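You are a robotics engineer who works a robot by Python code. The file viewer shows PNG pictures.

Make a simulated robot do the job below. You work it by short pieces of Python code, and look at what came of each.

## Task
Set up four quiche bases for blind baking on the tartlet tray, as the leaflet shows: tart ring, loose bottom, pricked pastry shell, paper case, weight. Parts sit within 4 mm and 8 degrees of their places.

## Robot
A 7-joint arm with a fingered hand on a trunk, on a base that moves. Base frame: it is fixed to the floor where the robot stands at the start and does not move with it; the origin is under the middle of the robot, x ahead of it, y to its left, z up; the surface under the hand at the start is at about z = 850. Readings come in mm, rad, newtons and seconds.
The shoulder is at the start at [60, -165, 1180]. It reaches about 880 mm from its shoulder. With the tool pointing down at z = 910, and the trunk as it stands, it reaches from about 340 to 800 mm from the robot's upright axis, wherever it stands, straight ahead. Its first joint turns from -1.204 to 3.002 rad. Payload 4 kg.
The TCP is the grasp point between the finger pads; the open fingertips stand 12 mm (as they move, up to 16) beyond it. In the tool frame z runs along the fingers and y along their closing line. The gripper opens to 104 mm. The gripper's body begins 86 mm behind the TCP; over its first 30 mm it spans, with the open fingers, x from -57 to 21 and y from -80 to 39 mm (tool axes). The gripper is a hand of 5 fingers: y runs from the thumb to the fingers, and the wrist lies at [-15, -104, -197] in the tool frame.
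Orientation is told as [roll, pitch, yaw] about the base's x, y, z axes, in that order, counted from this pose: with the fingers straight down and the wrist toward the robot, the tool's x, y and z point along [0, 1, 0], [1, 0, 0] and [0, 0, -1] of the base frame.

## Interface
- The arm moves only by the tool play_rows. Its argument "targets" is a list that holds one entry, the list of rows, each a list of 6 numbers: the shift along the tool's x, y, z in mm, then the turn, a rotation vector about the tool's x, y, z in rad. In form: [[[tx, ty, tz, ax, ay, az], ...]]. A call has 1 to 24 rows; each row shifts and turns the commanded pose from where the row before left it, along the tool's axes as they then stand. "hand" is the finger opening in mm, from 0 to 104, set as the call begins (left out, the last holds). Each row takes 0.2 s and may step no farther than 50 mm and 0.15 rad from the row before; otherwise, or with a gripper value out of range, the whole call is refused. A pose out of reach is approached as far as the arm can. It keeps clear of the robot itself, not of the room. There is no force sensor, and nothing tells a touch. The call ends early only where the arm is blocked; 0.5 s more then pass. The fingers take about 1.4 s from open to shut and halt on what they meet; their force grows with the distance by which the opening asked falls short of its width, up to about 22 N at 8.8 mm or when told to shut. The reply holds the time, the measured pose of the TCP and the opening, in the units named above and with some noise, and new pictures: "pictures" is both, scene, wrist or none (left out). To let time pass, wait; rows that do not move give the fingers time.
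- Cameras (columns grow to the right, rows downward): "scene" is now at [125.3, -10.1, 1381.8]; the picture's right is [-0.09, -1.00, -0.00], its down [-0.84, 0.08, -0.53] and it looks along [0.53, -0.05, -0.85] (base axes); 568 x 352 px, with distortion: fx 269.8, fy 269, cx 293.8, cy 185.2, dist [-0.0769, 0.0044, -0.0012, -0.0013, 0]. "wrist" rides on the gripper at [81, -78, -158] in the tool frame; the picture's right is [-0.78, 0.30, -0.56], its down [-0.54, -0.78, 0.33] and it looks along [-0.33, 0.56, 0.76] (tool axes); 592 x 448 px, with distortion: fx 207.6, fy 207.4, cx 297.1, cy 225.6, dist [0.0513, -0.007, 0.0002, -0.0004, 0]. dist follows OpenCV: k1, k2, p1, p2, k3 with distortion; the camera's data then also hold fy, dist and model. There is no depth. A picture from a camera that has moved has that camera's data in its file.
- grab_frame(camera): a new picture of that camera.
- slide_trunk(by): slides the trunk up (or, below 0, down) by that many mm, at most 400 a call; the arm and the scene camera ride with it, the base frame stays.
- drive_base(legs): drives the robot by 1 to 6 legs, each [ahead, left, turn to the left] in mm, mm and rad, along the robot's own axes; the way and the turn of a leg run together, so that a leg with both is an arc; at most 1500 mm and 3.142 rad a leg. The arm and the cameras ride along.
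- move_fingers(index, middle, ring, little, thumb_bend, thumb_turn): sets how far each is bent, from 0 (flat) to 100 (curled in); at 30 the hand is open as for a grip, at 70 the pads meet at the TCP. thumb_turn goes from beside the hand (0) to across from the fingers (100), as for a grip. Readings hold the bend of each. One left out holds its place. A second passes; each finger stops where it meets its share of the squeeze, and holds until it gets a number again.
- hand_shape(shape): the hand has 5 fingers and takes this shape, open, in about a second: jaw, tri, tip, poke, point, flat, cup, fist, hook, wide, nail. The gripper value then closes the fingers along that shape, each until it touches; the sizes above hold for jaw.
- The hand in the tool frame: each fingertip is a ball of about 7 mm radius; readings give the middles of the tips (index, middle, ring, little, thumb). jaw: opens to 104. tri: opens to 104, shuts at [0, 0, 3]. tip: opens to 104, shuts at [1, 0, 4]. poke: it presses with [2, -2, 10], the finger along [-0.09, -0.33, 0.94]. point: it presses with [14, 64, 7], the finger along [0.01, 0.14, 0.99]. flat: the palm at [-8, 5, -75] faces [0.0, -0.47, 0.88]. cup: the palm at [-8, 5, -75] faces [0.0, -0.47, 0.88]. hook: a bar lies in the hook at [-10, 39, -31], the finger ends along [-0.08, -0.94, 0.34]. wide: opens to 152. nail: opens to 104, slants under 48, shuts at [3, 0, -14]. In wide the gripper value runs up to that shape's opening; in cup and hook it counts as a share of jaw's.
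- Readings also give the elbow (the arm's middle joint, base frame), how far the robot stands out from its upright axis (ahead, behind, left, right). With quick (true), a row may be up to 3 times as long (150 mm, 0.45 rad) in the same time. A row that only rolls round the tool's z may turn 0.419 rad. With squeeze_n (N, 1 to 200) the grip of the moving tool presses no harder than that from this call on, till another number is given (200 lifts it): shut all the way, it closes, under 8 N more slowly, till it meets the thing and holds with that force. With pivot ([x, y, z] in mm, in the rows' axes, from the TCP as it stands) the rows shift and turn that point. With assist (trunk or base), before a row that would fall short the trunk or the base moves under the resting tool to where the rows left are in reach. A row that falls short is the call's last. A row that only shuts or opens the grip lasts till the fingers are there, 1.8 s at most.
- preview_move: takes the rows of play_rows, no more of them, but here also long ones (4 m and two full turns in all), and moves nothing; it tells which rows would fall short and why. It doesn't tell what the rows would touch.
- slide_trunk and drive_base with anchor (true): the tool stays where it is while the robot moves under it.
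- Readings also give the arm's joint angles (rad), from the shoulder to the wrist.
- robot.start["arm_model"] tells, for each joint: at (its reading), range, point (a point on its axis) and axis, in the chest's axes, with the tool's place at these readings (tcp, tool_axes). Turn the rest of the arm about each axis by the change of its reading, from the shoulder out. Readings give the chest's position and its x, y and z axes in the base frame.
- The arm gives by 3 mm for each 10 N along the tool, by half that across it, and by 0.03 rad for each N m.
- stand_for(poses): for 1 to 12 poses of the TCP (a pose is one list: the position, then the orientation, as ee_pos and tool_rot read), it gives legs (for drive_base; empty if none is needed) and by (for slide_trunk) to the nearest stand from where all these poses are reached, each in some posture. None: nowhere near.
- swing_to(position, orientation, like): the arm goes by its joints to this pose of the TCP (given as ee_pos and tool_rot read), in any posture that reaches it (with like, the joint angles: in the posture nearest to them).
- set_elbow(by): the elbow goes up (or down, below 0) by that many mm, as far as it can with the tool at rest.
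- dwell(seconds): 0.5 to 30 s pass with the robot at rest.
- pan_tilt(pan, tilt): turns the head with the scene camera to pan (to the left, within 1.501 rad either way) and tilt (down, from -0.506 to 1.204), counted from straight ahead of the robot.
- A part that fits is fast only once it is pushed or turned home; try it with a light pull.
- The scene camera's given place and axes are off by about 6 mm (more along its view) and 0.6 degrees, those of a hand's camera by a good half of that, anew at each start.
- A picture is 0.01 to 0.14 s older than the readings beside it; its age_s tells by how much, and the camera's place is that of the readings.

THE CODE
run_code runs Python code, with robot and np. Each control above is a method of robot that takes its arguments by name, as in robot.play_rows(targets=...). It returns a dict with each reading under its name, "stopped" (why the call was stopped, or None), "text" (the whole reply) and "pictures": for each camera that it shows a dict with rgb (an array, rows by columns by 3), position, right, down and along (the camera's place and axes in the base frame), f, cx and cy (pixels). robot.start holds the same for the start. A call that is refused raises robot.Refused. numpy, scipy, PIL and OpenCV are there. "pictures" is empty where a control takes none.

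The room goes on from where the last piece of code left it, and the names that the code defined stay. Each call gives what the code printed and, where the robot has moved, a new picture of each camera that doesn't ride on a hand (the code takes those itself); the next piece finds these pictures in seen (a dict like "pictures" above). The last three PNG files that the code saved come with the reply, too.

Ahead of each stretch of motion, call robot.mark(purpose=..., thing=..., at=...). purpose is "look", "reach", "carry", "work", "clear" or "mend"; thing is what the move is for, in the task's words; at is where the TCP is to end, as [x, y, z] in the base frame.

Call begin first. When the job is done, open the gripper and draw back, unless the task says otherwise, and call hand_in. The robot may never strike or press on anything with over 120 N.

Request:
begin()

```text
The code runs in /workdir/runs/start0.
time_s: 0.0
ee_pos: [506.4, -127.7, 1162.3]
tool_rot: [0.002, 0.002, 0.002]
finger_gap: 103.2
shape: jaw
bend: [30.0, 30.0, 30.0, 30.0, 30.0, 97.0]
fingertips: [[6.4, 58.6, 2.9], [-11.1, 59.4, 3.9], [-28.3, 59.2, -0.8], [-42.9, 56.9, -19.3], [0.3, -59.5, 2.1]]
joint angles: [1.477, 0.742, -0.84, 2.021, -1.991, 1.936, -2.14]
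elbow: [321.1, -382.7, 1169.5]
trunk travel left (down, up): [-675.0, 235.0]
robot x, y, heading: [-4.3, 2.6, 0.0]
stands out: [583.0, 240.0, 240.0, 464.0]
chest position: [2.8, -2.9, 1180.2]
chest axes: [[1.0, 0.0, -0.0025], [0.0, 1.0, 0.0025], [0.0025, -0.0025, 1.0]]
head pan, tilt: [-0.091, 1.011]
at 0 s; pictures: scene
```

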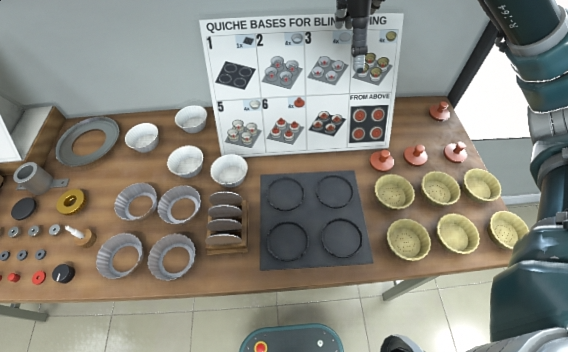

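```python
from PIL import Image
import cv2
print(robot.start.keys())
print(robot.start['arm_model'])
print(robot.start['text'])
r=robot.grab_frame(camera='scene')
s=r['pictures']['scene']
print({k:v for k,v in s.items() if k!='rgb'})
w=robot.grab_frame(camera='wrist')['pictures']['wrist']
print({k:v for k,v in w.items() if k!='rgb'})
S0=s;W0=w
Image.fromarray(s['rgb']).resize((568*3,352*3),Image.LANCZOS).save('s.png')
Image.fromarray(w['rgb']).resize((592*2,448*2),Image.LANCZOS).save('w.png')
Image.fromarray(s['rgb'][5:165,190:410]).resize((220*6,160*6),Image.LANCZOS).save('l.png')
```

```text
dict_keys(['stopped', 'text', 'time_s', 'ee_pos', 'tool_rot', 'finger_gap', 'shape', 'bend', 'fingertips', 'joint angles', 'elbow', 'trunk travel left (down, up)', 'robot x, y, heading', 'stands out', 'chest position', 'chest axes', 'head pan, tilt', 'pictures', 'arm_model'])
{'at': [1.47672, 0.74142, -0.83898, 2.02179, -1.9916, 1.93505, -2.13977], 'range': [[-1.15192, 2.96706], [-0.40143, 2.56563], [-2.56563, 2.56563], [0.03491, 2.51327], [-2.86234, 2.86234], [-2.00713, 2.00713], [-3.00197, 3.00197]], 'point': [[57.0, -92.0, 0.3], [57.0, -162.0, 0.5], [131.9, -230.9, -6.2], [318.0, -380.6, -9.5], [355.0, -307.1, 54.6], [395.3, -135.3, 181.9], [428.6, -135.5, 138.1]], 'axis': [[0.0, -1.0, 0.0025], [-0.0914, -0.0025, -0.9958], [0.7345, -0.6754, -0.0657], [-0.3813, -0.4908, 0.7834], [0.1852, 0.7897, 0.5849], [-0.671, 0.5365, -0.5118], [0.6049, -0.0031, -0.7963]], 'slides': [False, False, False, False, False, False, False], 'tcp': [500.5, -121.1, -15.0], 'tool_axes': [[-0.0002, 1.0, -0.0041], [1.0, 0.0003, 0.0039], [0.0039, -0.0041, -1.0]]}
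time_s: 0.0
ee_pos: [506.4, -127.7, 1162.3]
tool_rot: [0.002, 0.002, 0.002]
finger_gap: 103.2
shape: jaw
bend: [30.0, 30.0, 30.0, 30.0, 30.0, 97.0]
fingertips: [[6.4, 58.6, 2.9], [-11.1, 59.4, 3.9], [-28.3, 59.2, -0.8], [-42.9, 56.9, -19.3], [0.3, -59.5, 2.1]]
joint angles: [1.477, 0.742, -0.84, 2.021, -1.991, 1.936, -2.14]
elbow: [321.1, -382.7, 1169.5]
trunk travel left (down, up): [-675.0, 235.0]
robot x, y, heading: [-4.3, 2.6, 0.0]
stands out: [583.0, 240.0, 240.0, 464.0]
chest position: [2.8, -2.9, 1180.2]
chest axes: [[1.0, 0.0, -0.0025], [0.0, 1.0, 0.0025], [0.0025, -0.0025, 1.0]]
head pan, tilt: [-0.091, 1.011]
{'position': array([ 125.3,  -10.1, 1381.8]), 'right': array([-0.0911, -0.9958, -0.0023]), 'down': array([-0.845 ,  0.0785, -0.529 ]), 'along': array([ 0.527 , -0.0462, -0.8486]), 'f': 269.8, 'cx': 293.8, 'cy': 185.2, 'fy': 269.0, 'dist': array([-0.0769,  0.0044, -0.0012, -0.0013,  0.    ]), 'model': 'radial', 'age_s': 0.042}
{'position': array([ 427.4,  -45.7, 1320.6]), 'right': array([ 0.2957, -0.7763,  0.5567]), 'down': array([-0.7776, -0.5341, -0.3318]), 'along': array([ 0.555 , -0.3347, -0.7615]), 'f': 207.6, 'cx': 297.1, 'cy': 225.6, 'fy': 207.4, 'dist': array([ 0.0513, -0.007 ,  0.0002, -0.0004,  0.    ]), 'model': 'radial', 'age_s': 0.032}
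at 0 s; pictures: s.png, w.png, l.png
```

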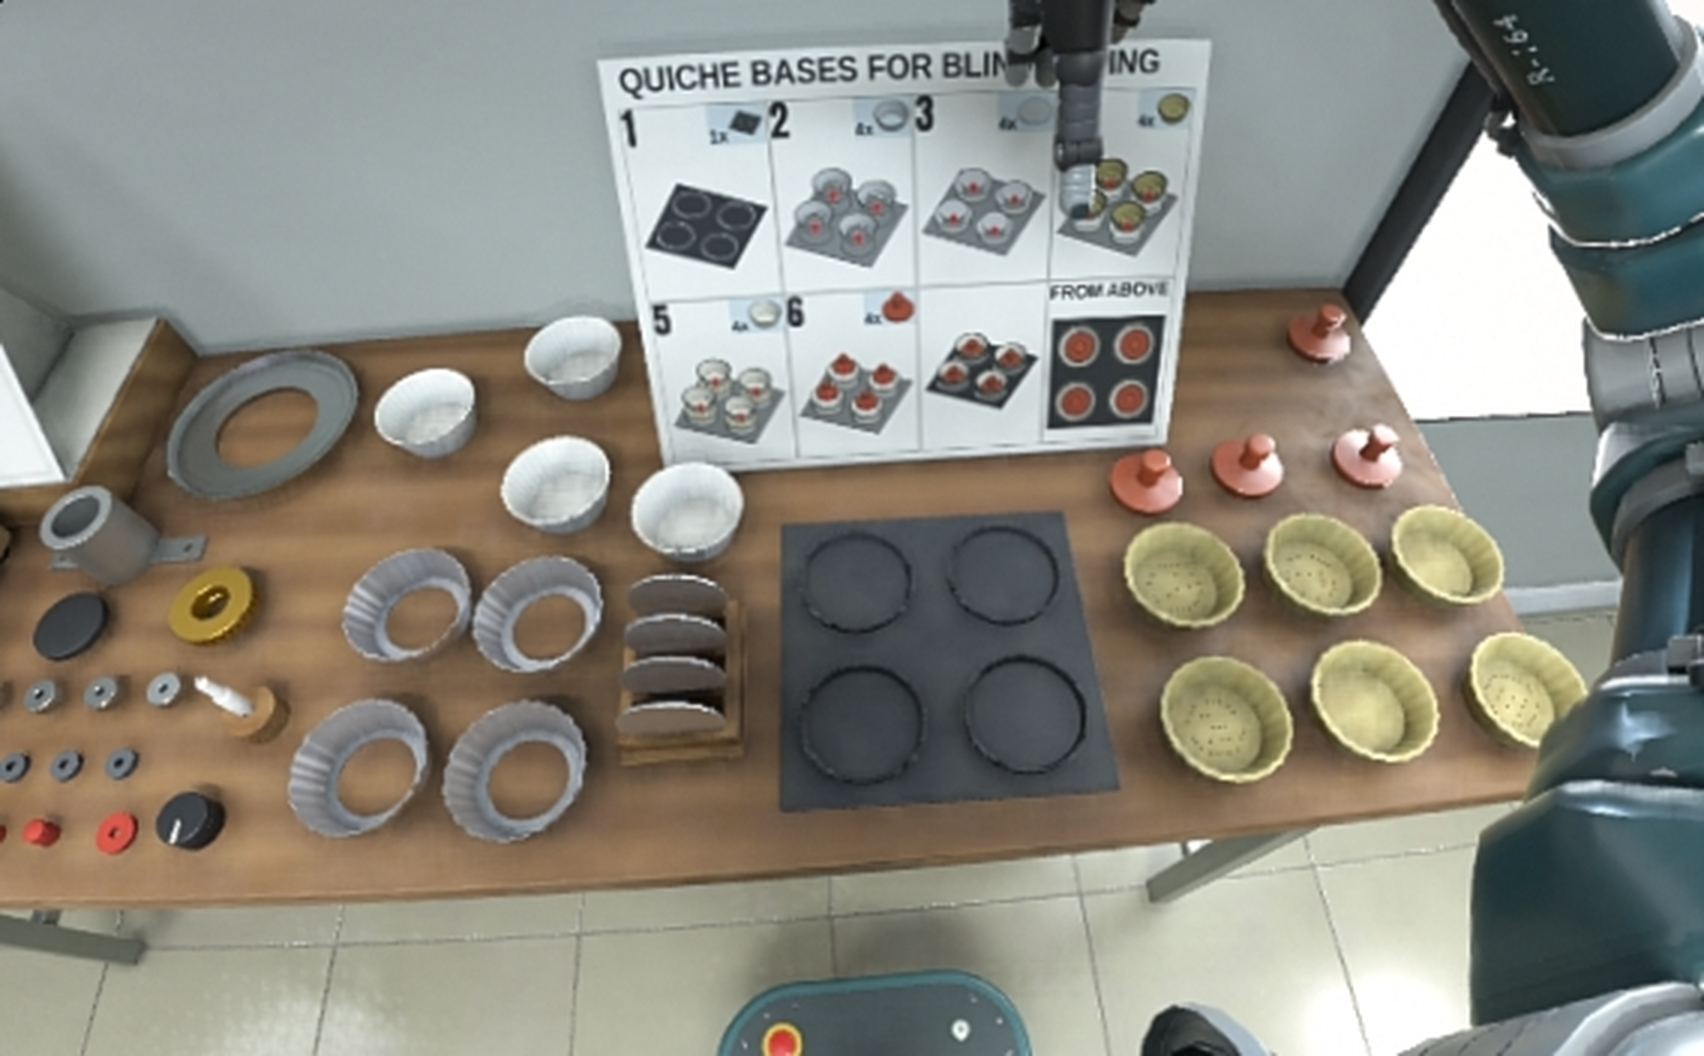

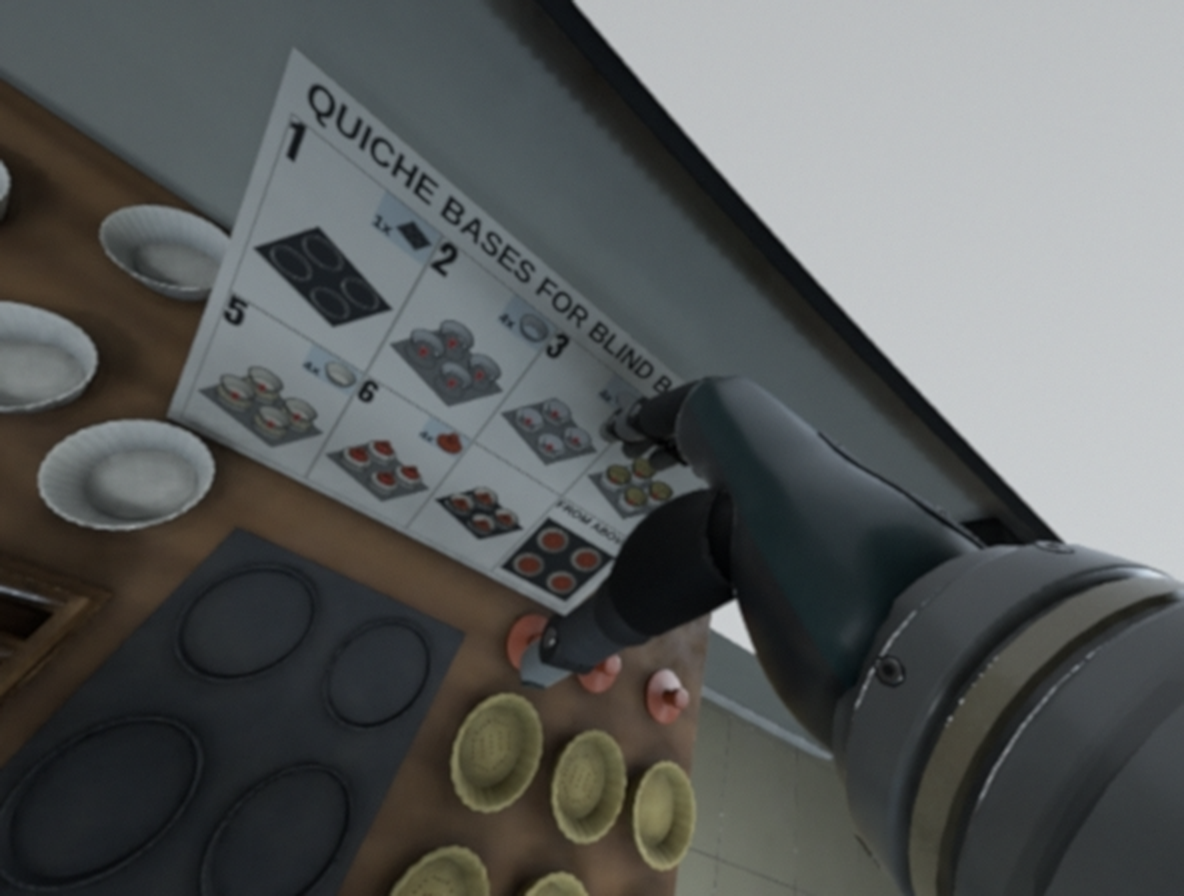

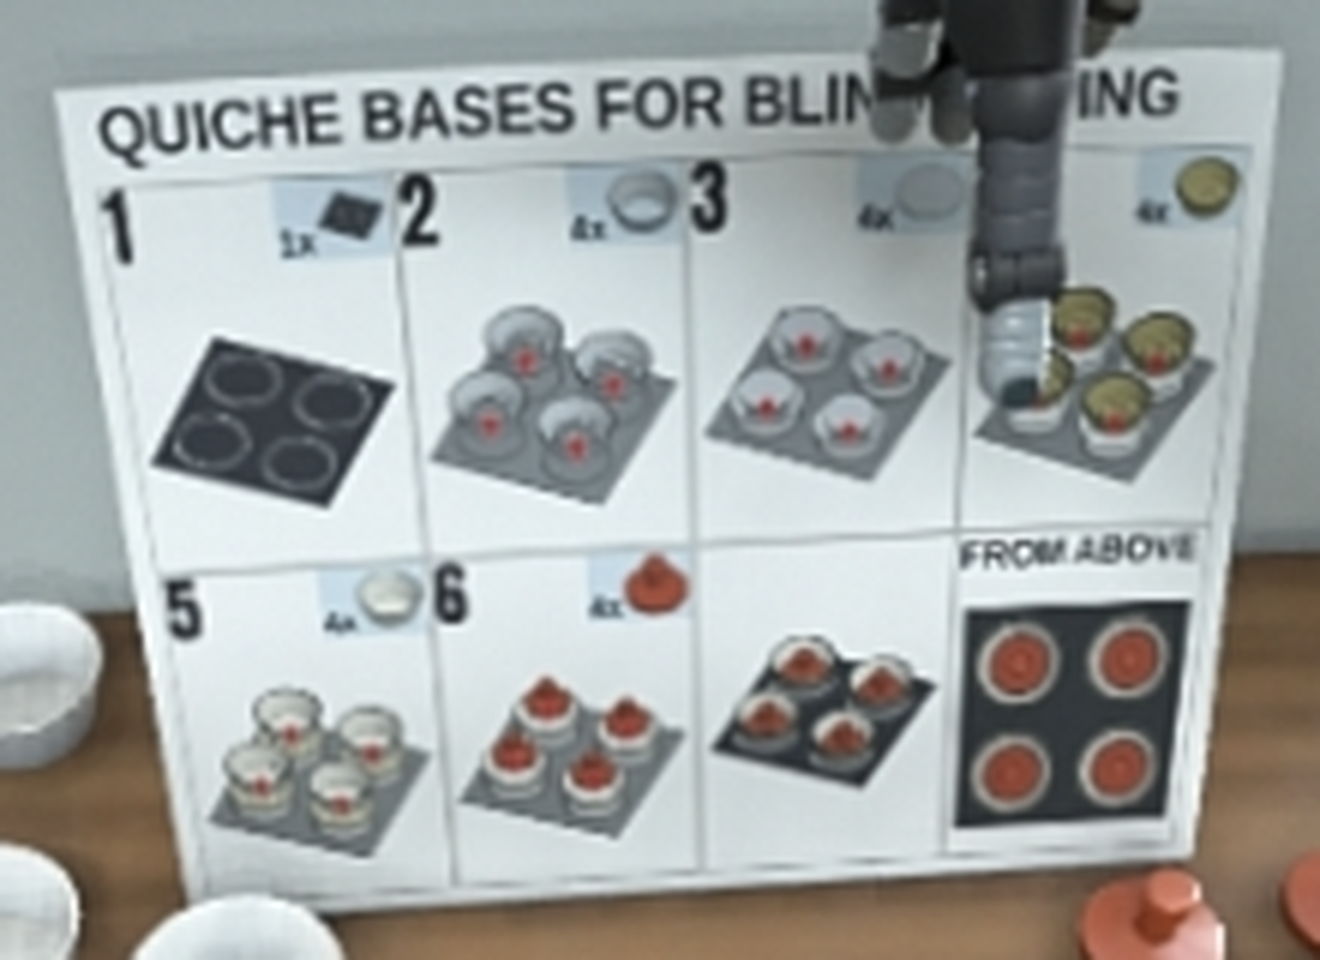

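```python
from scipy.spatial.transform import Rotation as Rot
from scipy.optimize import least_squares
def K(c): return np.array([[c['f'],0,c['cx']],[0,c['fy'],c['cy']],[0,0,1.]])
def Rm(c): return np.array([c['right'],c['down'],c['along']])
def proj(c,P):
    P=np.atleast_2d(np.array(P,float)); q=(P-c['position'])@Rm(c).T
    x=q[:,0]/q[:,2]; y=q[:,1]/q[:,2]; r2=x*x+y*y; k1,k2,p1,p2,k3=c['dist']
    f=1+k1*r2+k2*r2**2+k3*r2**3
    xd=x*f+2*p1*x*y+p2*(r2+2*x*x); yd=y*f+p1*(r2+2*y*y)+2*p2*x*y
    return np.stack([c['f']*xd+c['cx'],c['fy']*yd+c['cy']],1)
def ray(c,uv):
    uv=np.atleast_2d(np.array(uv,float))
    n=cv2.undistortPointsIter(uv.reshape(-1,1,2),K(c),np.array(c['dist']),None,None,(3,100,1e-9)).reshape(-1,2)
    d=np.c_[n,np.ones(len(n))]@Rm(c)
    return d/np.linalg.norm(d,axis=1,keepdims=True)
def back(c,uv,z):
    d=ray(c,uv); t=(z-c['position'][2])/d[:,2]
    return c['position']+d*t[:,None]
def tri(obs):
    A=np.zeros((3,3));b=np.zeros(3)
    for c,uv in obs:
        d=ray(c,uv)[0];M=np.eye(3)-np.outer(d,d);A+=M;b+=M@c['position']
    p=np.linalg.solve(A,b)
    return p,[np.round(proj(c,p)[0]-uv,1) for c,uv in obs]
def avg(cam,n=6):
    ps=[robot.grab_frame(camera=cam)['pictures'][cam] for i in range(n)]
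    c=dict(ps[-1]); c['rgb']=np.mean([p['rgb'].astype(float) for p in ps],0).round().astype(np.uint8)
    for k in ['position','right','down','along']: c[k]=np.mean([p[k] for p in ps],0)
    return c
def rect(c,z,x0,x1,y0,y1,sc=2,grid=50,gain=1):
    # top view: image up=+x, left=+y
    H=int((x1-x0)*sc);Wd=int((y1-y0)*sc)
    X,Y=np.meshgrid(x1-(np.arange(H)+.5)/sc,y1-(np.arange(Wd)+.5)/sc,indexing='ij')
    uv=proj(c,np.stack([X.ravel(),Y.ravel(),np.full(X.size,z)],1)).astype(np.float32)
    im=cv2.remap(c['rgb'],uv[:,0].reshape(H,Wd),uv[:,1].reshape(H,Wd),cv2.INTER_CUBIC)
    im=np.clip(im.astype(float)*gain,0,255).astype(np.uint8)
    if grid:
        for x in np.arange(np.ceil(x0/grid)*grid,x1,grid):
            v=int((x1-x)*sc); cv2.line(im,(0,v),(12,v),(255,0,0),1); cv2.putText(im,str(int(x)),(14,v+4),0,.4,(255,255,0),1)
            for y in np.arange(np.ceil(y0/grid)*grid,y1,grid):
                cv2.drawMarker(im,(int((y1-y)*sc),v),(0,255,255),cv2.MARKER_CROSS,5,1)
        for y in np.arange(np.ceil(y0/grid)*grid,y1,grid):
            u=int((y1-y)*sc); cv2.putText(im,str(int(y)),(u-12,12),0,.4,(255,255,0),1)
    return im
def save(im,n): Image.fromarray(im).save(n)
def crop(c,u0,u1,v0,v1,k=6,gain=1,ticks=10):
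    im=cv2.resize(c['rgb'][v0:v1,u0:u1],None,fx=k,fy=k,interpolation=cv2.INTER_CUBIC)
    im=np.clip(im.astype(float)*gain,0,255).astype(np.uint8)
    if ticks:
        for u in range(-(-u0//ticks)*ticks,u1,ticks):
            x=int((u-u0+.5)*k); cv2.line(im,(x,0),(x,6),(255,255,0),1); cv2.putText(im,str(u),(x-12,18),0,.38,(255,255,0),1)
        for v in range(-(-v0//ticks)*ticks,v1,ticks):
            y=int((v-v0+.5)*k); cv2.line(im,(0,y),(6,y),(255,255,0),1); cv2.putText(im,str(v),(8,y+4),0,.38,(255,255,0),1)
    return im
S0=avg('scene',10);W0=avg('wrist',10)
save(rect(S0,850,200,720,-520,480,1.6),'r.png')
save(crop(S0,85,265,135,295,7),'a.png')
save(crop(S0,360,540,90,275,6),'b.png')
```

```text
at 0 s; pictures: r.png, a.png, b.png
```

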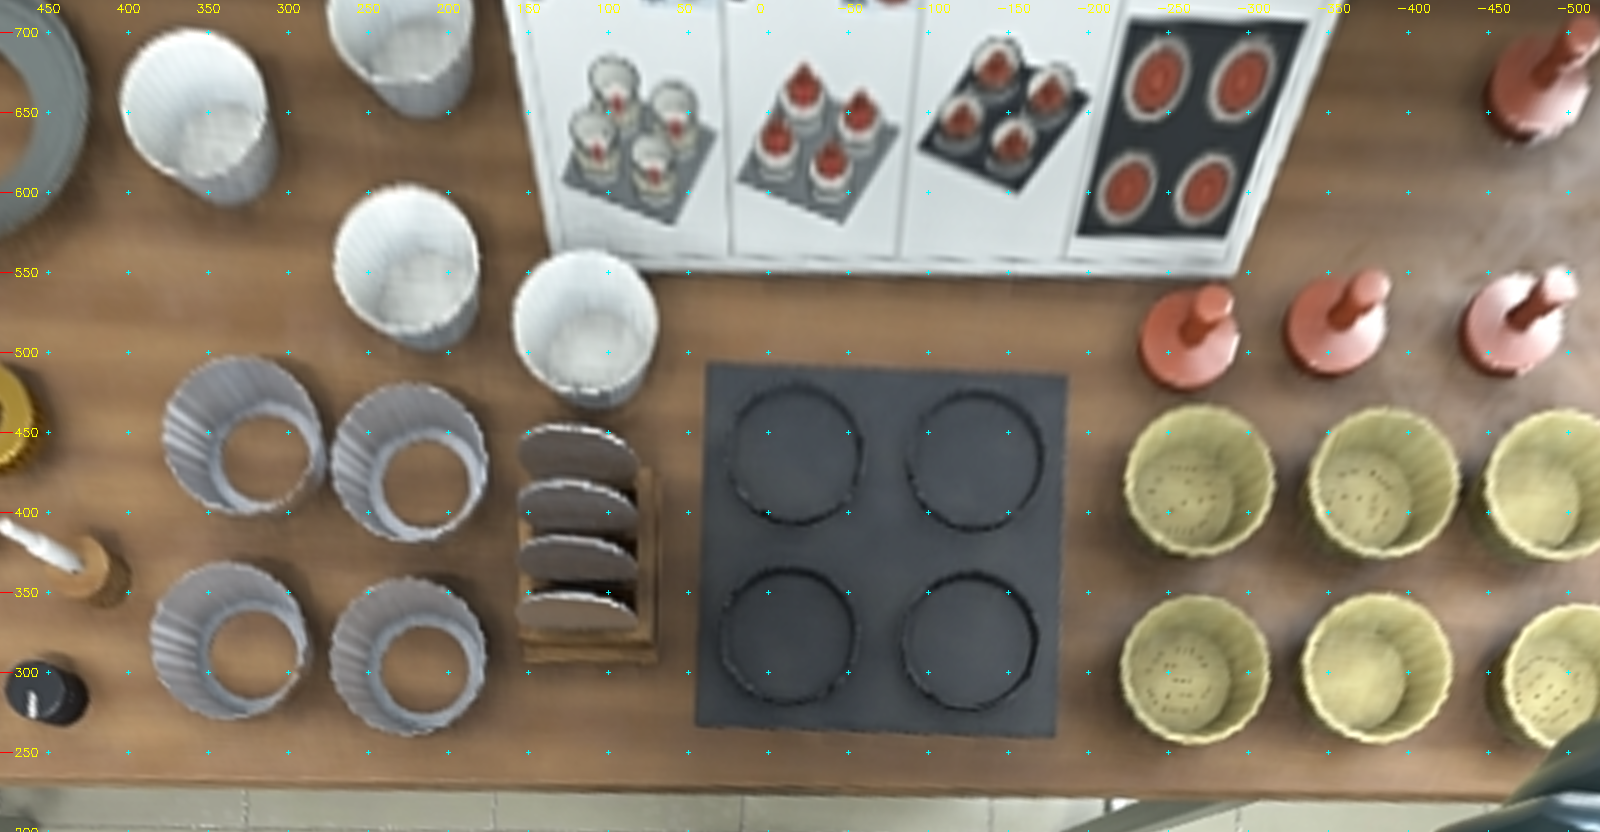

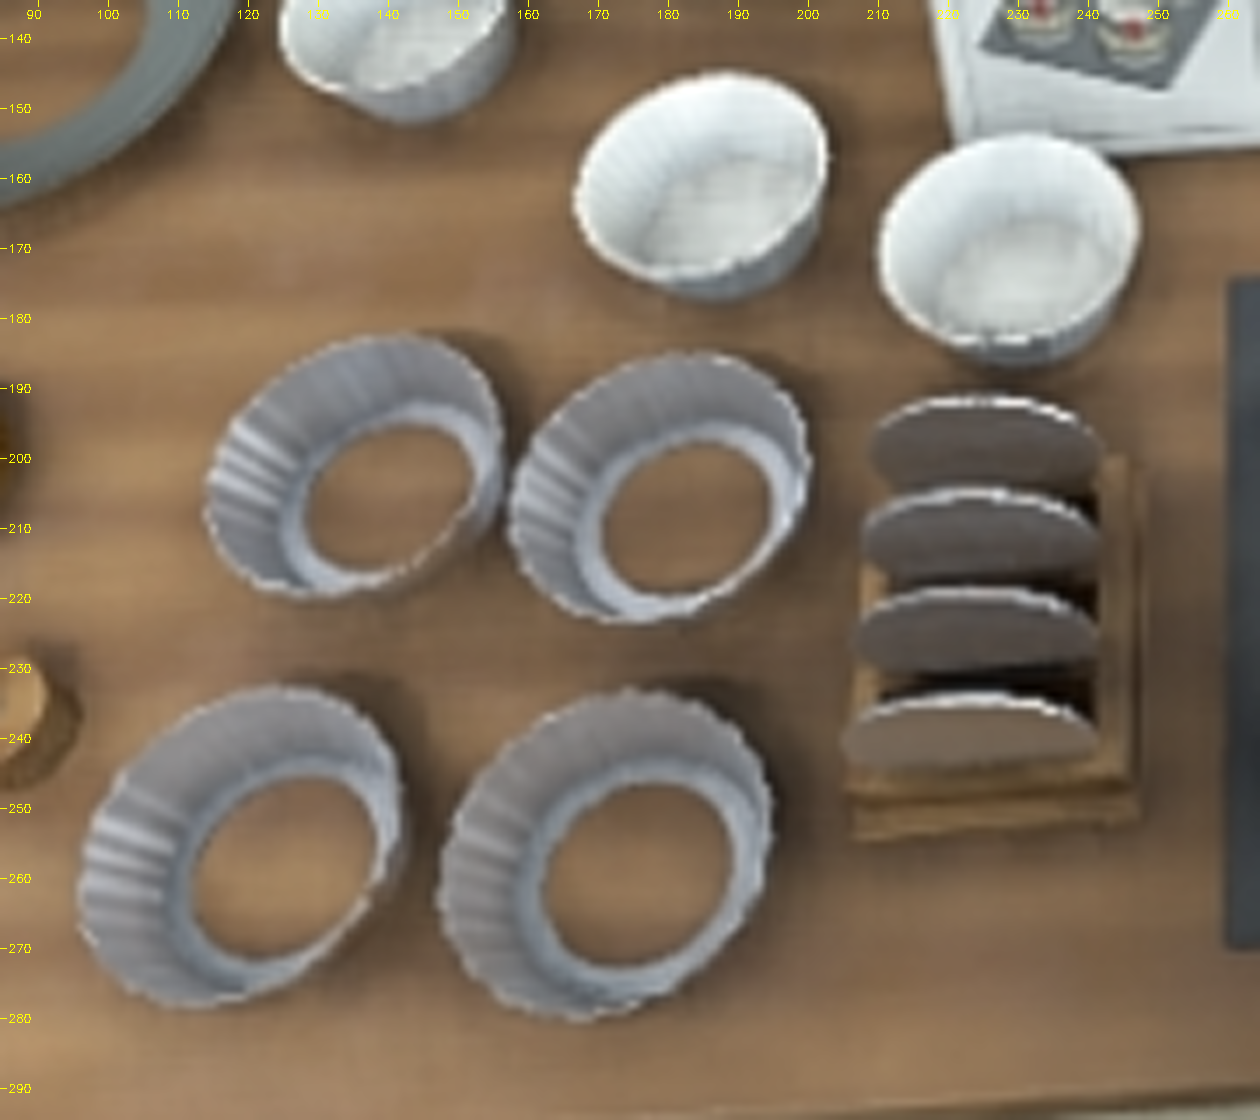

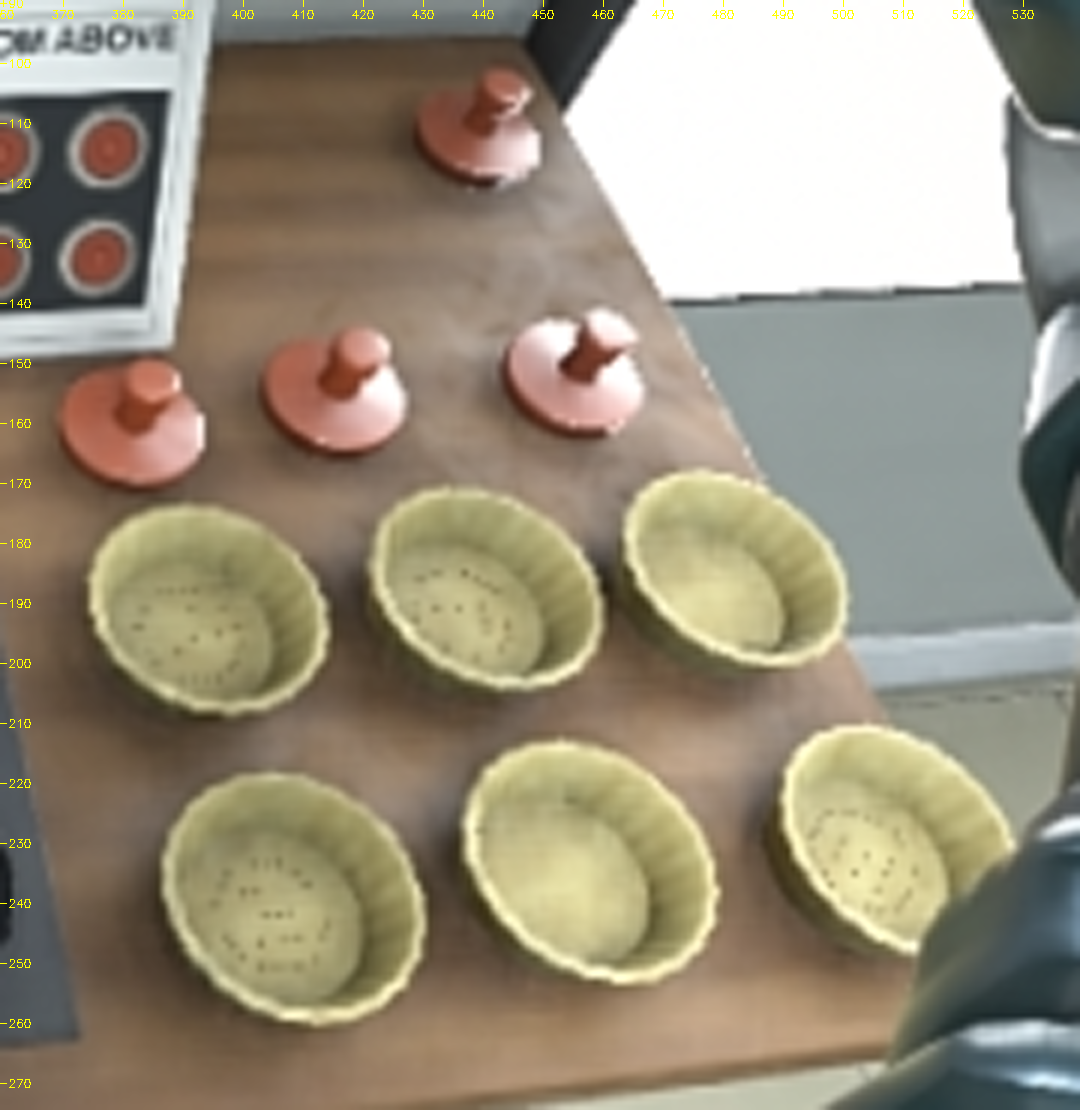

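```python
save(crop(W0,0,250,190,448,5,gain=1.8),'a.png')
save(crop(W0,180,380,280,448,6,gain=1.5),'b.png')
save(crop(S0,245,395,135,285,7,gain=1.5),'c.png')
```

```text
at 0 s; pictures: a.png, b.png, c.png
```

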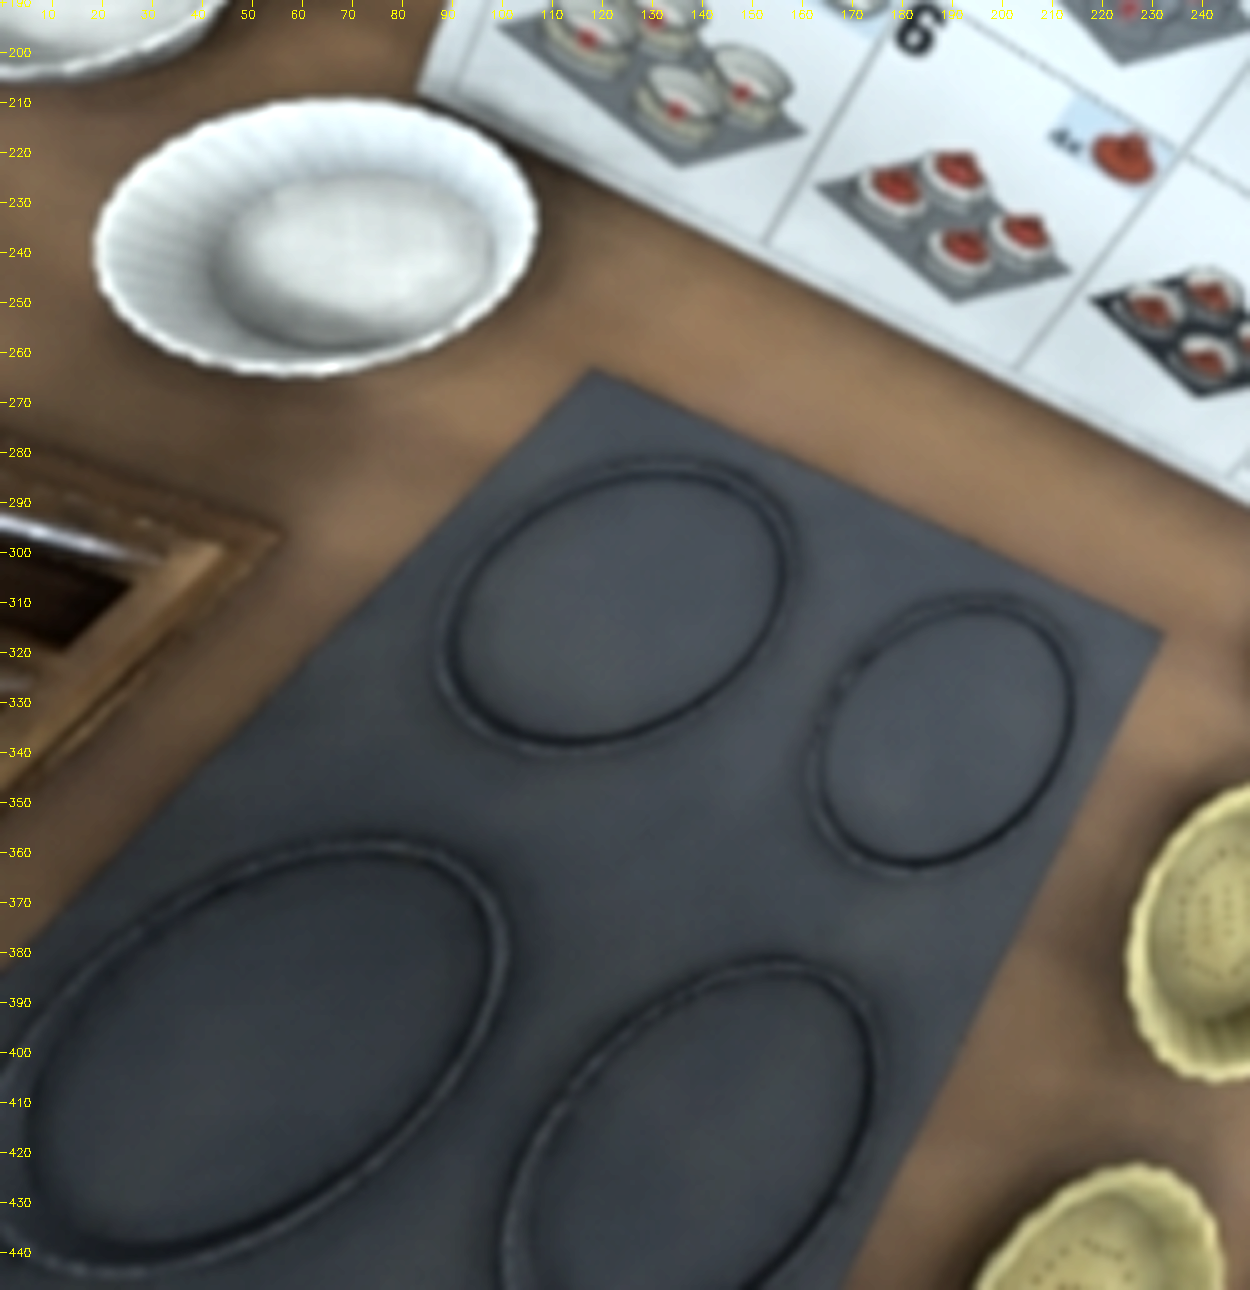

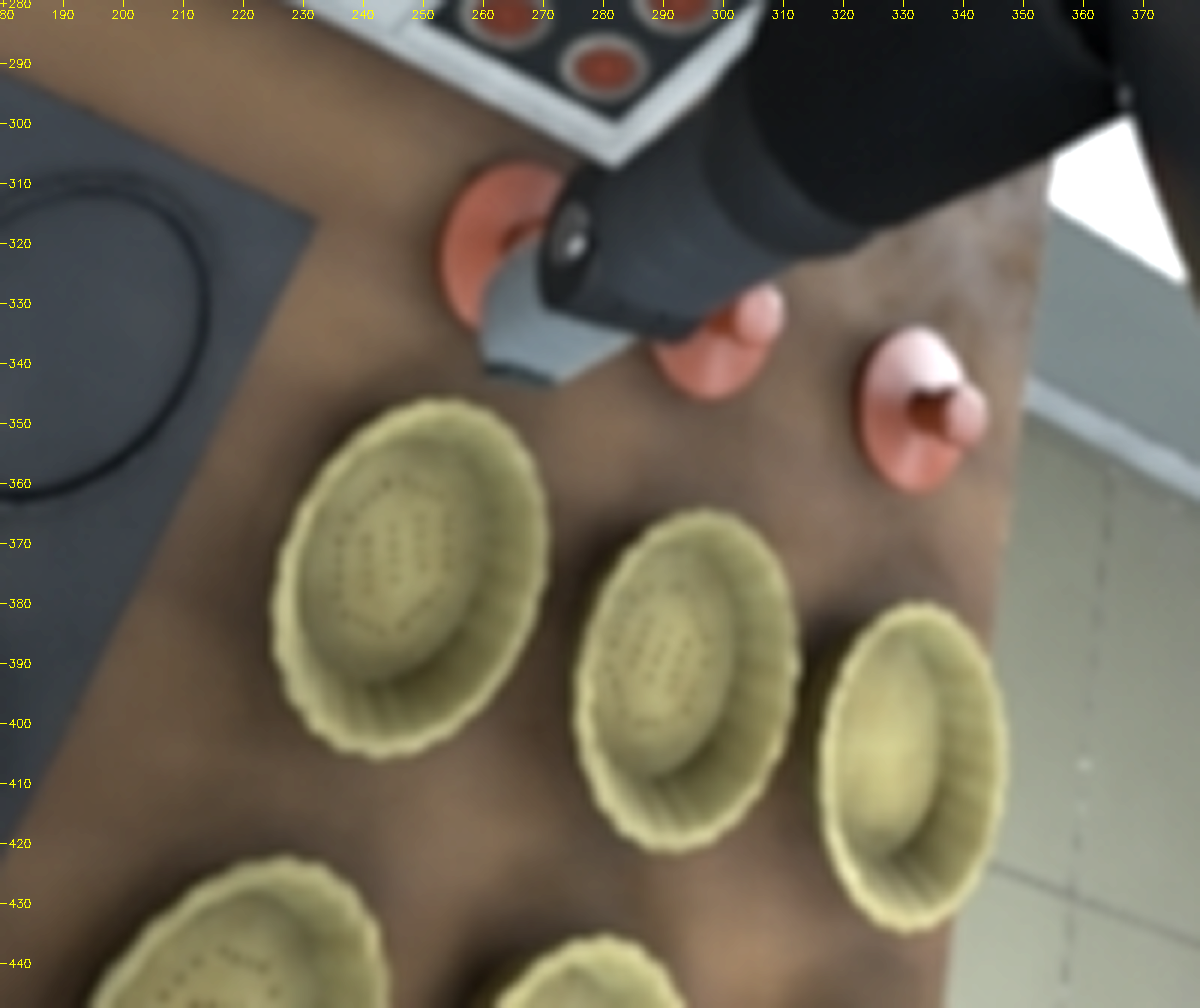

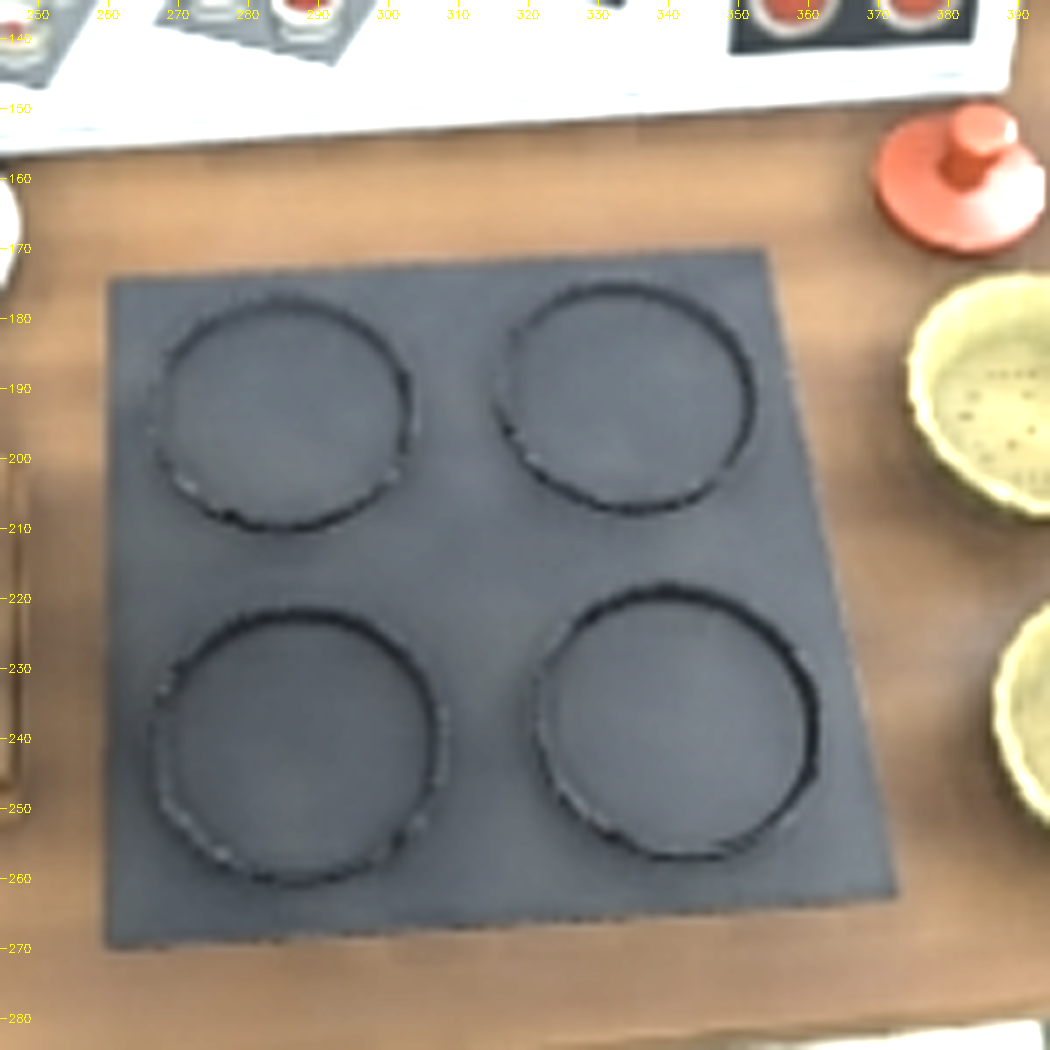

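```python
from scipy.ndimage import map_coordinates, gaussian_filter1d
for n,a,b in [('trayFL',(260,174.8),(118,262.7)),('trayFR',(354,170.2),(232.5,315.7)),('leafTL',(199.3,19.7),(146.5,23.5)),('leafBR',(388.5,147.5),(281.7,307)),('wknob3',(460.3,144.7),(340.5,349)),('wknob2',(419.3,147.5),(306,332))]:
    p,e=tri([(S0,np.array(a)),(W0,np.array(b))]); print(n,p.round(1),e)
print(back(S0,[(260,174.8),(354,170.2),(373,262.8),(259.6,270)],853).round(1))
def circ(p,n=72,a0=0,a1=360,nrm=None):
    t=np.radians(np.linspace(a0,a1,n,endpoint=(a1-a0)<360))
    return np.stack([p[0]+p[3]*np.cos(t),p[1]+p[3]*np.sin(t),np.full(len(t),p[2])],1)
def samp(c,uv):
    im=c['rgb'].astype(float)
    return np.stack([map_coordinates(im[...,k],[uv[...,1],uv[...,0]],order=1,mode='nearest') for k in range(3)],-1)
FEAT={'blue':lambda x:x[...,2]-0.6*x[...,0],'lum':lambda x:x.mean(-1),'dark':lambda x:-x.mean(-1),'green':lambda x:x[...,1]-0.75*x[...,0],'red':lambda x:x[...,0]-1.3*x[...,1],'G':lambda x:x[...,1],'B':lambda x:x[...,2],'wood':lambda x:-(x[...,2]-0.8*x[...,0])}
def edges(c,p,feat,win=3,n=72,a0=0,a1=360,mode='edge',thr=0):
    # feat is high inside the circle
    uv=proj(c,circ(p,n,a0,a1)); q=np.array(p,float);q[3]+=0.5
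    u2=proj(c,circ(p,n,a0+.5,a1+.5))-uv
    nr=np.stack([u2[:,1],-u2[:,0]],1);nr/=np.linalg.norm(nr,axis=1,keepdims=True)
    sg=np.sign(((proj(c,circ(q,n,a0,a1))-uv)*nr).sum(1));nr*=sg[:,None]
    s=np.arange(-win-1,win+1.01,.1)
    pts=uv[:,None,:]+s[None,:,None]*nr[:,None,:]
    f=FEAT[feat](samp(c,pts))
    g=-gaussian_filter1d(f,5,axis=1,order=1)*10 if mode=='edge' else gaussian_filter1d(f,4,axis=1)
    g=g[:,10:-10];s=s[10:-10]
    i=g.argmax(1);ok=(i>0)&(i<len(s)-1)
    st=g[np.arange(len(i)),i]
    if mode=='edge': ok&=st>thr
    e=uv+s[i][:,None]*nr
    h,w=c['rgb'].shape[:2]
    ok&=(e[:,0]>2)&(e[:,0]<w-3)&(e[:,1]>2)&(e[:,1]<h-3)
    return e[ok]
def cres(c,e,p):
    B=back(c,e,p[2]); d=B[:,:2]-np.array(p[:2]); rr=np.linalg.norm(d,axis=1)
    on=np.c_[np.array(p[:2])+d/rr[:,None]*p[3],np.full(len(e),p[2])]
    tg=np.c_[-d[:,1],d[:,0],np.zeros(len(e))]/rr[:,None]
    a=proj(c,on);t=proj(c,on+tg*.5)-a;t/=np.linalg.norm(t,axis=1,keepdims=True)
    return (e-a)[:,0]*t[:,1]-(e-a)[:,1]*t[:,0]
def fitc(cams,p,feat,free=(0,1,3),wins=(4,2.5,1.5),**kw):
    p=np.array(p,float);free=list(free)
    for win in wins:
        E=[edges(c,p,feat,win,**kw) for c in cams]
        def f(x):
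            q=p.copy();q[free]=x
            return np.concatenate([cres(c,e,q) for c,e in zip(cams,E) if len(e)])
        r=least_squares(f,p[free],loss='cauchy',f_scale=.4);p[free]=r.x
    return p,E,np.median(abs(r.fun))
def show(c,box,circles=(),pts=(),k=6,gain=1):
    u0,u1,v0,v1=box; im=crop(c,u0,u1,v0,v1,k,gain)
    for p in circles:
        uv=proj(c,p if np.ndim(p)==2 else circ(p,90))
        for u,v in uv: cv2.circle(im,(int(round((u-u0+.5)*k-.5)),int(round((v-v0+.5)*k-.5))),1,(255,0,0),-1)
    for e in pts:
        for u,v in e: cv2.circle(im,(int(round((u-u0+.5)*k-.5)),int(round((v-v0+.5)*k-.5))),1,(0,255,0),-1)
    return im
out=[]
for n,uv,feat,r0 in [('case0',(229,168.5),'B',42),('sh0',(394.5,191),'green',44),('sh1',(440.5,187.5),'green',44),('sh2',(482,184),'green',44)]:
    b=back(S0,uv,882)[0]
    p,E,m=fitc([S0],[b[0],b[1],882,r0],feat); 
    p2,E,m2=fitc([S0,W0],p,feat,free=(0,1,2,3),wins=(6,4,2)); print(n,p.round(1),m.round(2),p2.round(1),m2.round(2)); out.append(p2)
save(show(S0,(200,510,140,220),out,k=5),'a.png');save(show(W0,(0,360,200,448),out,k=4,gain=1.5),'b.png')
```

```text
trayFL [491.5  36.8 850.3] [array([0.7, 0.1]), array([-1. , -0.6])]
trayFR [ 484.9 -188.1  849.7] [array([ 0.1, -0. ]), array([-0.1, -0.1])]
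leafTL [ 688.9  124.5 1118.3] [array([1., 1.]), array([-1.2, -3.4])]
leafBR [ 542.6 -288.8  855.4] [array([-0.3,  0.1]), array([0.2, 0.1])]
wknob3 [ 509.8 -456.2  890.6] [array([ 0.4, -0.3]), array([-0.5, -0.1])]
wknob2 [ 510.  -348.3  889.5] [array([ 0.3, -0.2]), array([-0.4, -0.1])]
[[ 490.1   38.2  853. ]
 [ 482.7 -186.8  853. ]
 [ 258.1 -178.7  853. ]
 [ 265.5   45.1  853. ]]
case0 [494.5 106.9 882.   42.6] 0.12 [494.1 106.4 882.4  42.7] 0.23
sh0 [ 401.9 -254.4  882.    44. ] 0.1 [ 406.  -258.5  874.9   44.4] 0.19
sh1 [ 400.6 -362.8  882.    43.9] 0.1 [ 404.9 -368.6  874.6   44.6] 0.19
sh2 [ 399.5 -466.2  882.    43.9] 0.11 [ 403.9 -473.8  874.2   44.7] 0.19
at 0 s; pictures: a.png, b.png
```

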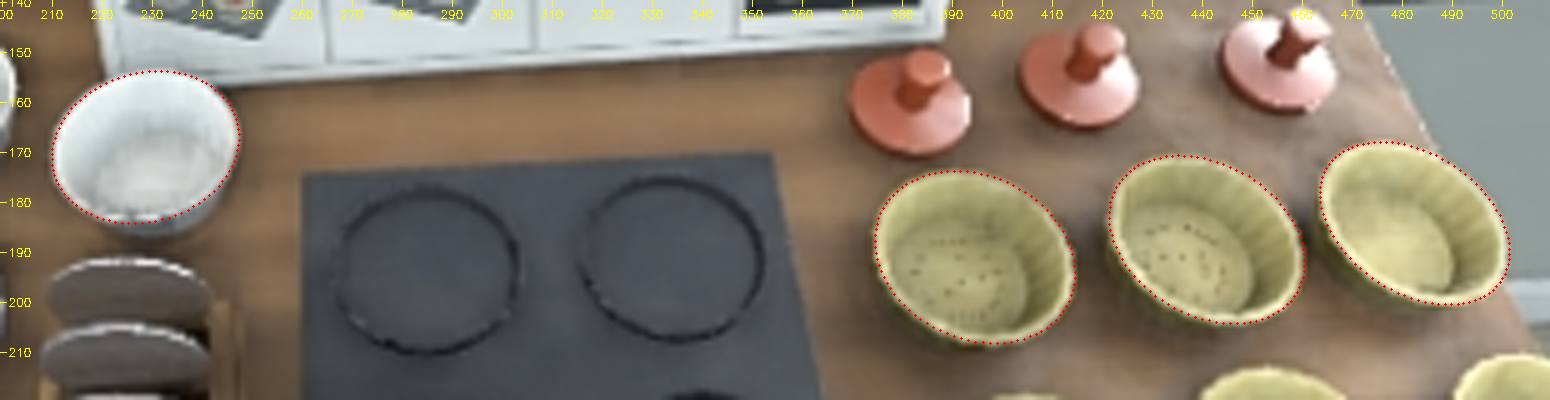

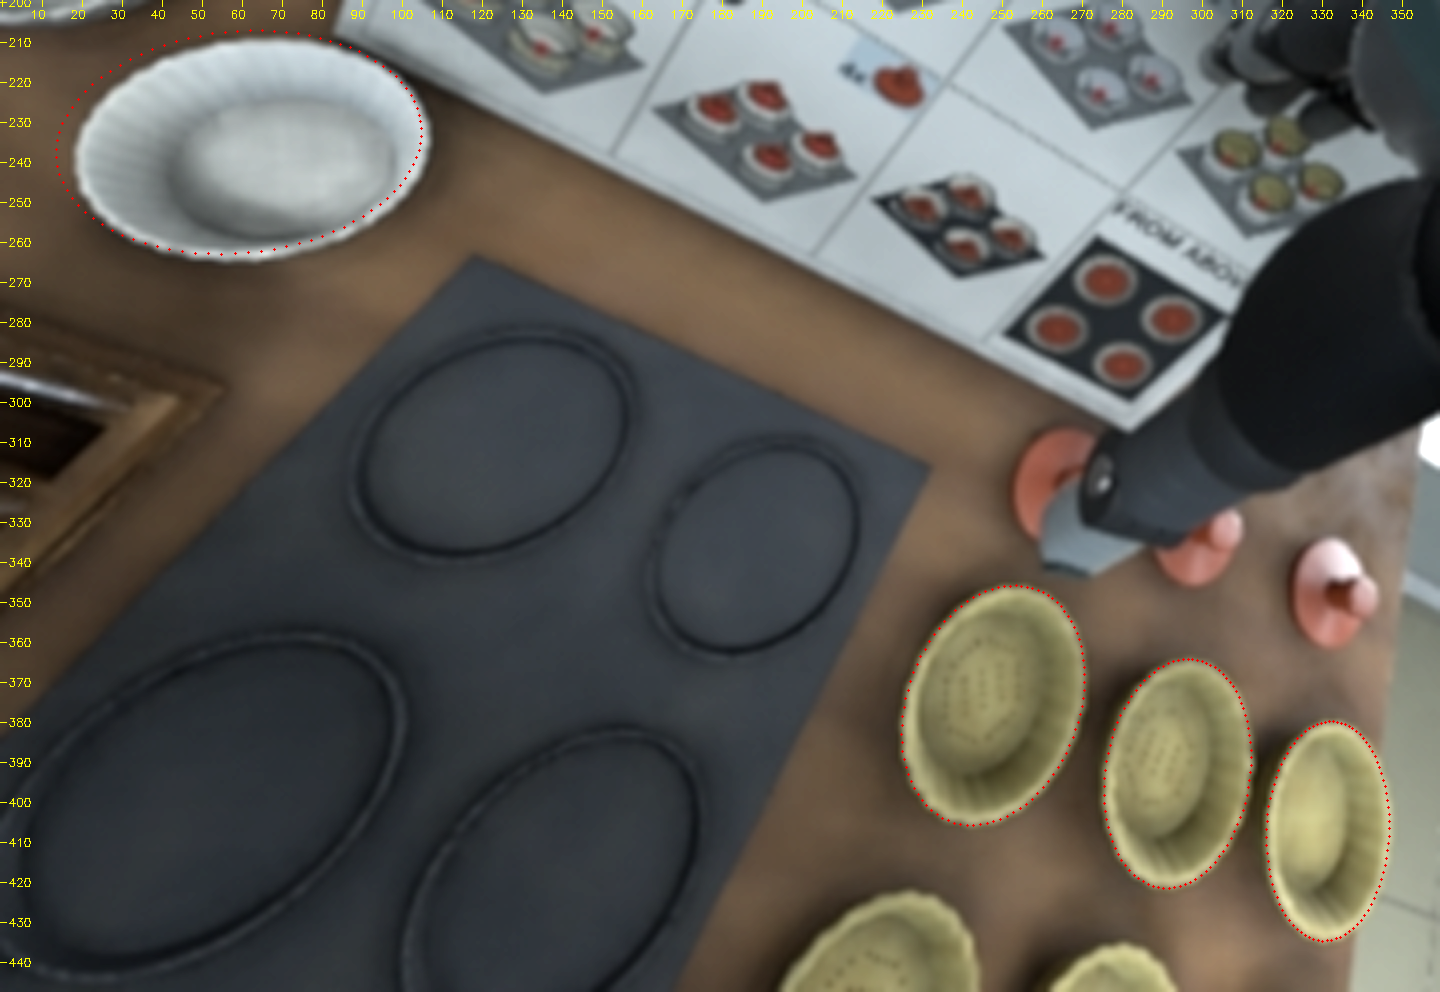

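```python
AM=robot.start['arm_model']
Q0=np.array(AM['at']);JP=np.array(AM['point']);JA=np.array(AM['axis']);JA/=np.linalg.norm(JA,axis=1,keepdims=True);RNG=np.array(AM['range'])
T0=np.array(AM['tool_axes']).T
RB=np.array([[0,1,0],[1,0,0],[0,0,-1.]]).T
def fk(q):
    R=np.eye(3);t=np.zeros(3);pts=[]
    for i in range(7):
        Ri=Rot.from_rotvec(JA[i]*(q[i]-Q0[i])).as_matrix()
        pts.append(R@JP[i]+t)
        t=R@(JP[i]-Ri@JP[i])+t;R=R@Ri
    return R@np.array(AM['tcp'])+t,R@T0,np.array(pts)
def ori(rpy): return Rot.from_euler('xyz',rpy).as_matrix()@RB
def rpy(R): return Rot.from_matrix(R@RB.T).as_euler('xyz')
def ik(p,R,q0,chest):
    def f(q):
        a,b,_=fk(q)
        return np.r_[a+chest-p,200*Rot.from_matrix(b@R.T).as_rotvec(),0.5*(q-q0)]
    r=least_squares(f,np.clip(q0,RNG[:,0]+.03,RNG[:,1]-.03),bounds=(RNG[:,0]+.02,RNG[:,1]-.02))
    return r.x,np.linalg.norm(r.fun[:6])
res=[]
for n,uv,feat,r0,z in [('ringNR',(171.5,256.5),'blue',46,880),('ringNL',(119,255.5),'blue',46,880),('ringFR',(179,204),'blue',46,880),('ringFL',(135,201),'blue',46,880),
   ('case0',(229,168.5),'B',42,880),('case1',(185,159.5),'B',42,880),('case2',(141.5,135),'B',42,880),('case3',(191,116.5),'B',42,880),
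   ('shNL',(408.5,239),'green',44,878),('shNR',(509,229),'green',44,878)]:
    b=back(S0,uv,z)[0]
    p,E,m=fitc([S0],[b[0],b[1],z,r0],feat); res.append(p); print(n,p.round(1),m.round(2))
for n,uv in [('holeNR',(175.5,259.5)),('holeNL',(125,258.5)),('holeFR',(182.5,208.5)),('holeFL',(140,205.5))]:
    b=back(S0,uv,851.5)[0]
    p,E,m=fitc([S0],[b[0],b[1],851.5,27],'wood'); res.append(p); print(n,p.round(1),m.round(2))
for n,uv in [('seatFL',(285,193.5)),('seatFR',(334,191.5)),('seatNL',(287,241)),('seatNR',(341.5,238))]:
    b=back(S0,uv,855)[0]
    p,E,m=fitc([S0],[b[0],b[1],855,41],'dark',mode='ridge'); res.append(p); print(n,p.round(1),m.round(2))
save(show(S0,(85,265,95,295),res,k=6),'a.png');save(show(S0,(245,540,160,285),res,k=5),'b.png')
save(crop(S0,200,256,180,260,14,gain=1.3,ticks=5),'c.png')
```

```text
ringNR [299.2 211.9 880.   46.1] 0.15
ringNL [308.4 317.8 880.   46.2] 0.19
ringFR [413.6 210.9 880.   46.4] 0.15
ringFL [429.7 309.9 880.   46.6] 0.17
case0 [496.  107.3 880.   42.7] 0.11
case1 [532.7 212.6 880.   43.1] 0.1
case2 [624.9 338.3 880.   43.1] 0.17
case3 [678.7 216.5 880.   43. ] 0.1
shNL [ 292.3 -253.6  878.    44.1] 0.1
shNR [ 286.4 -481.1  878.    44.5] 0.13
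holeNR [300.8 213.6 851.5  27.5] 0.1
holeNL [310.4 320.9 851.5  27.5] 0.1
holeFR [416.5 213.  851.5  27.4] 0.1
holeFL [432.9 313.3 851.5  27.1] 0.19
seatFL [431.5 -16.3 855.   41.4] 0.12
seatFR [ 428.2 -127.7  855.    41.4] 0.2
seatNL [319.4 -11.  855.   41.6] 0.32
seatNR [ 316.3 -123.3  855.    41.4] 0.21
at 0 s; pictures: a.png, b.png, c.png
```

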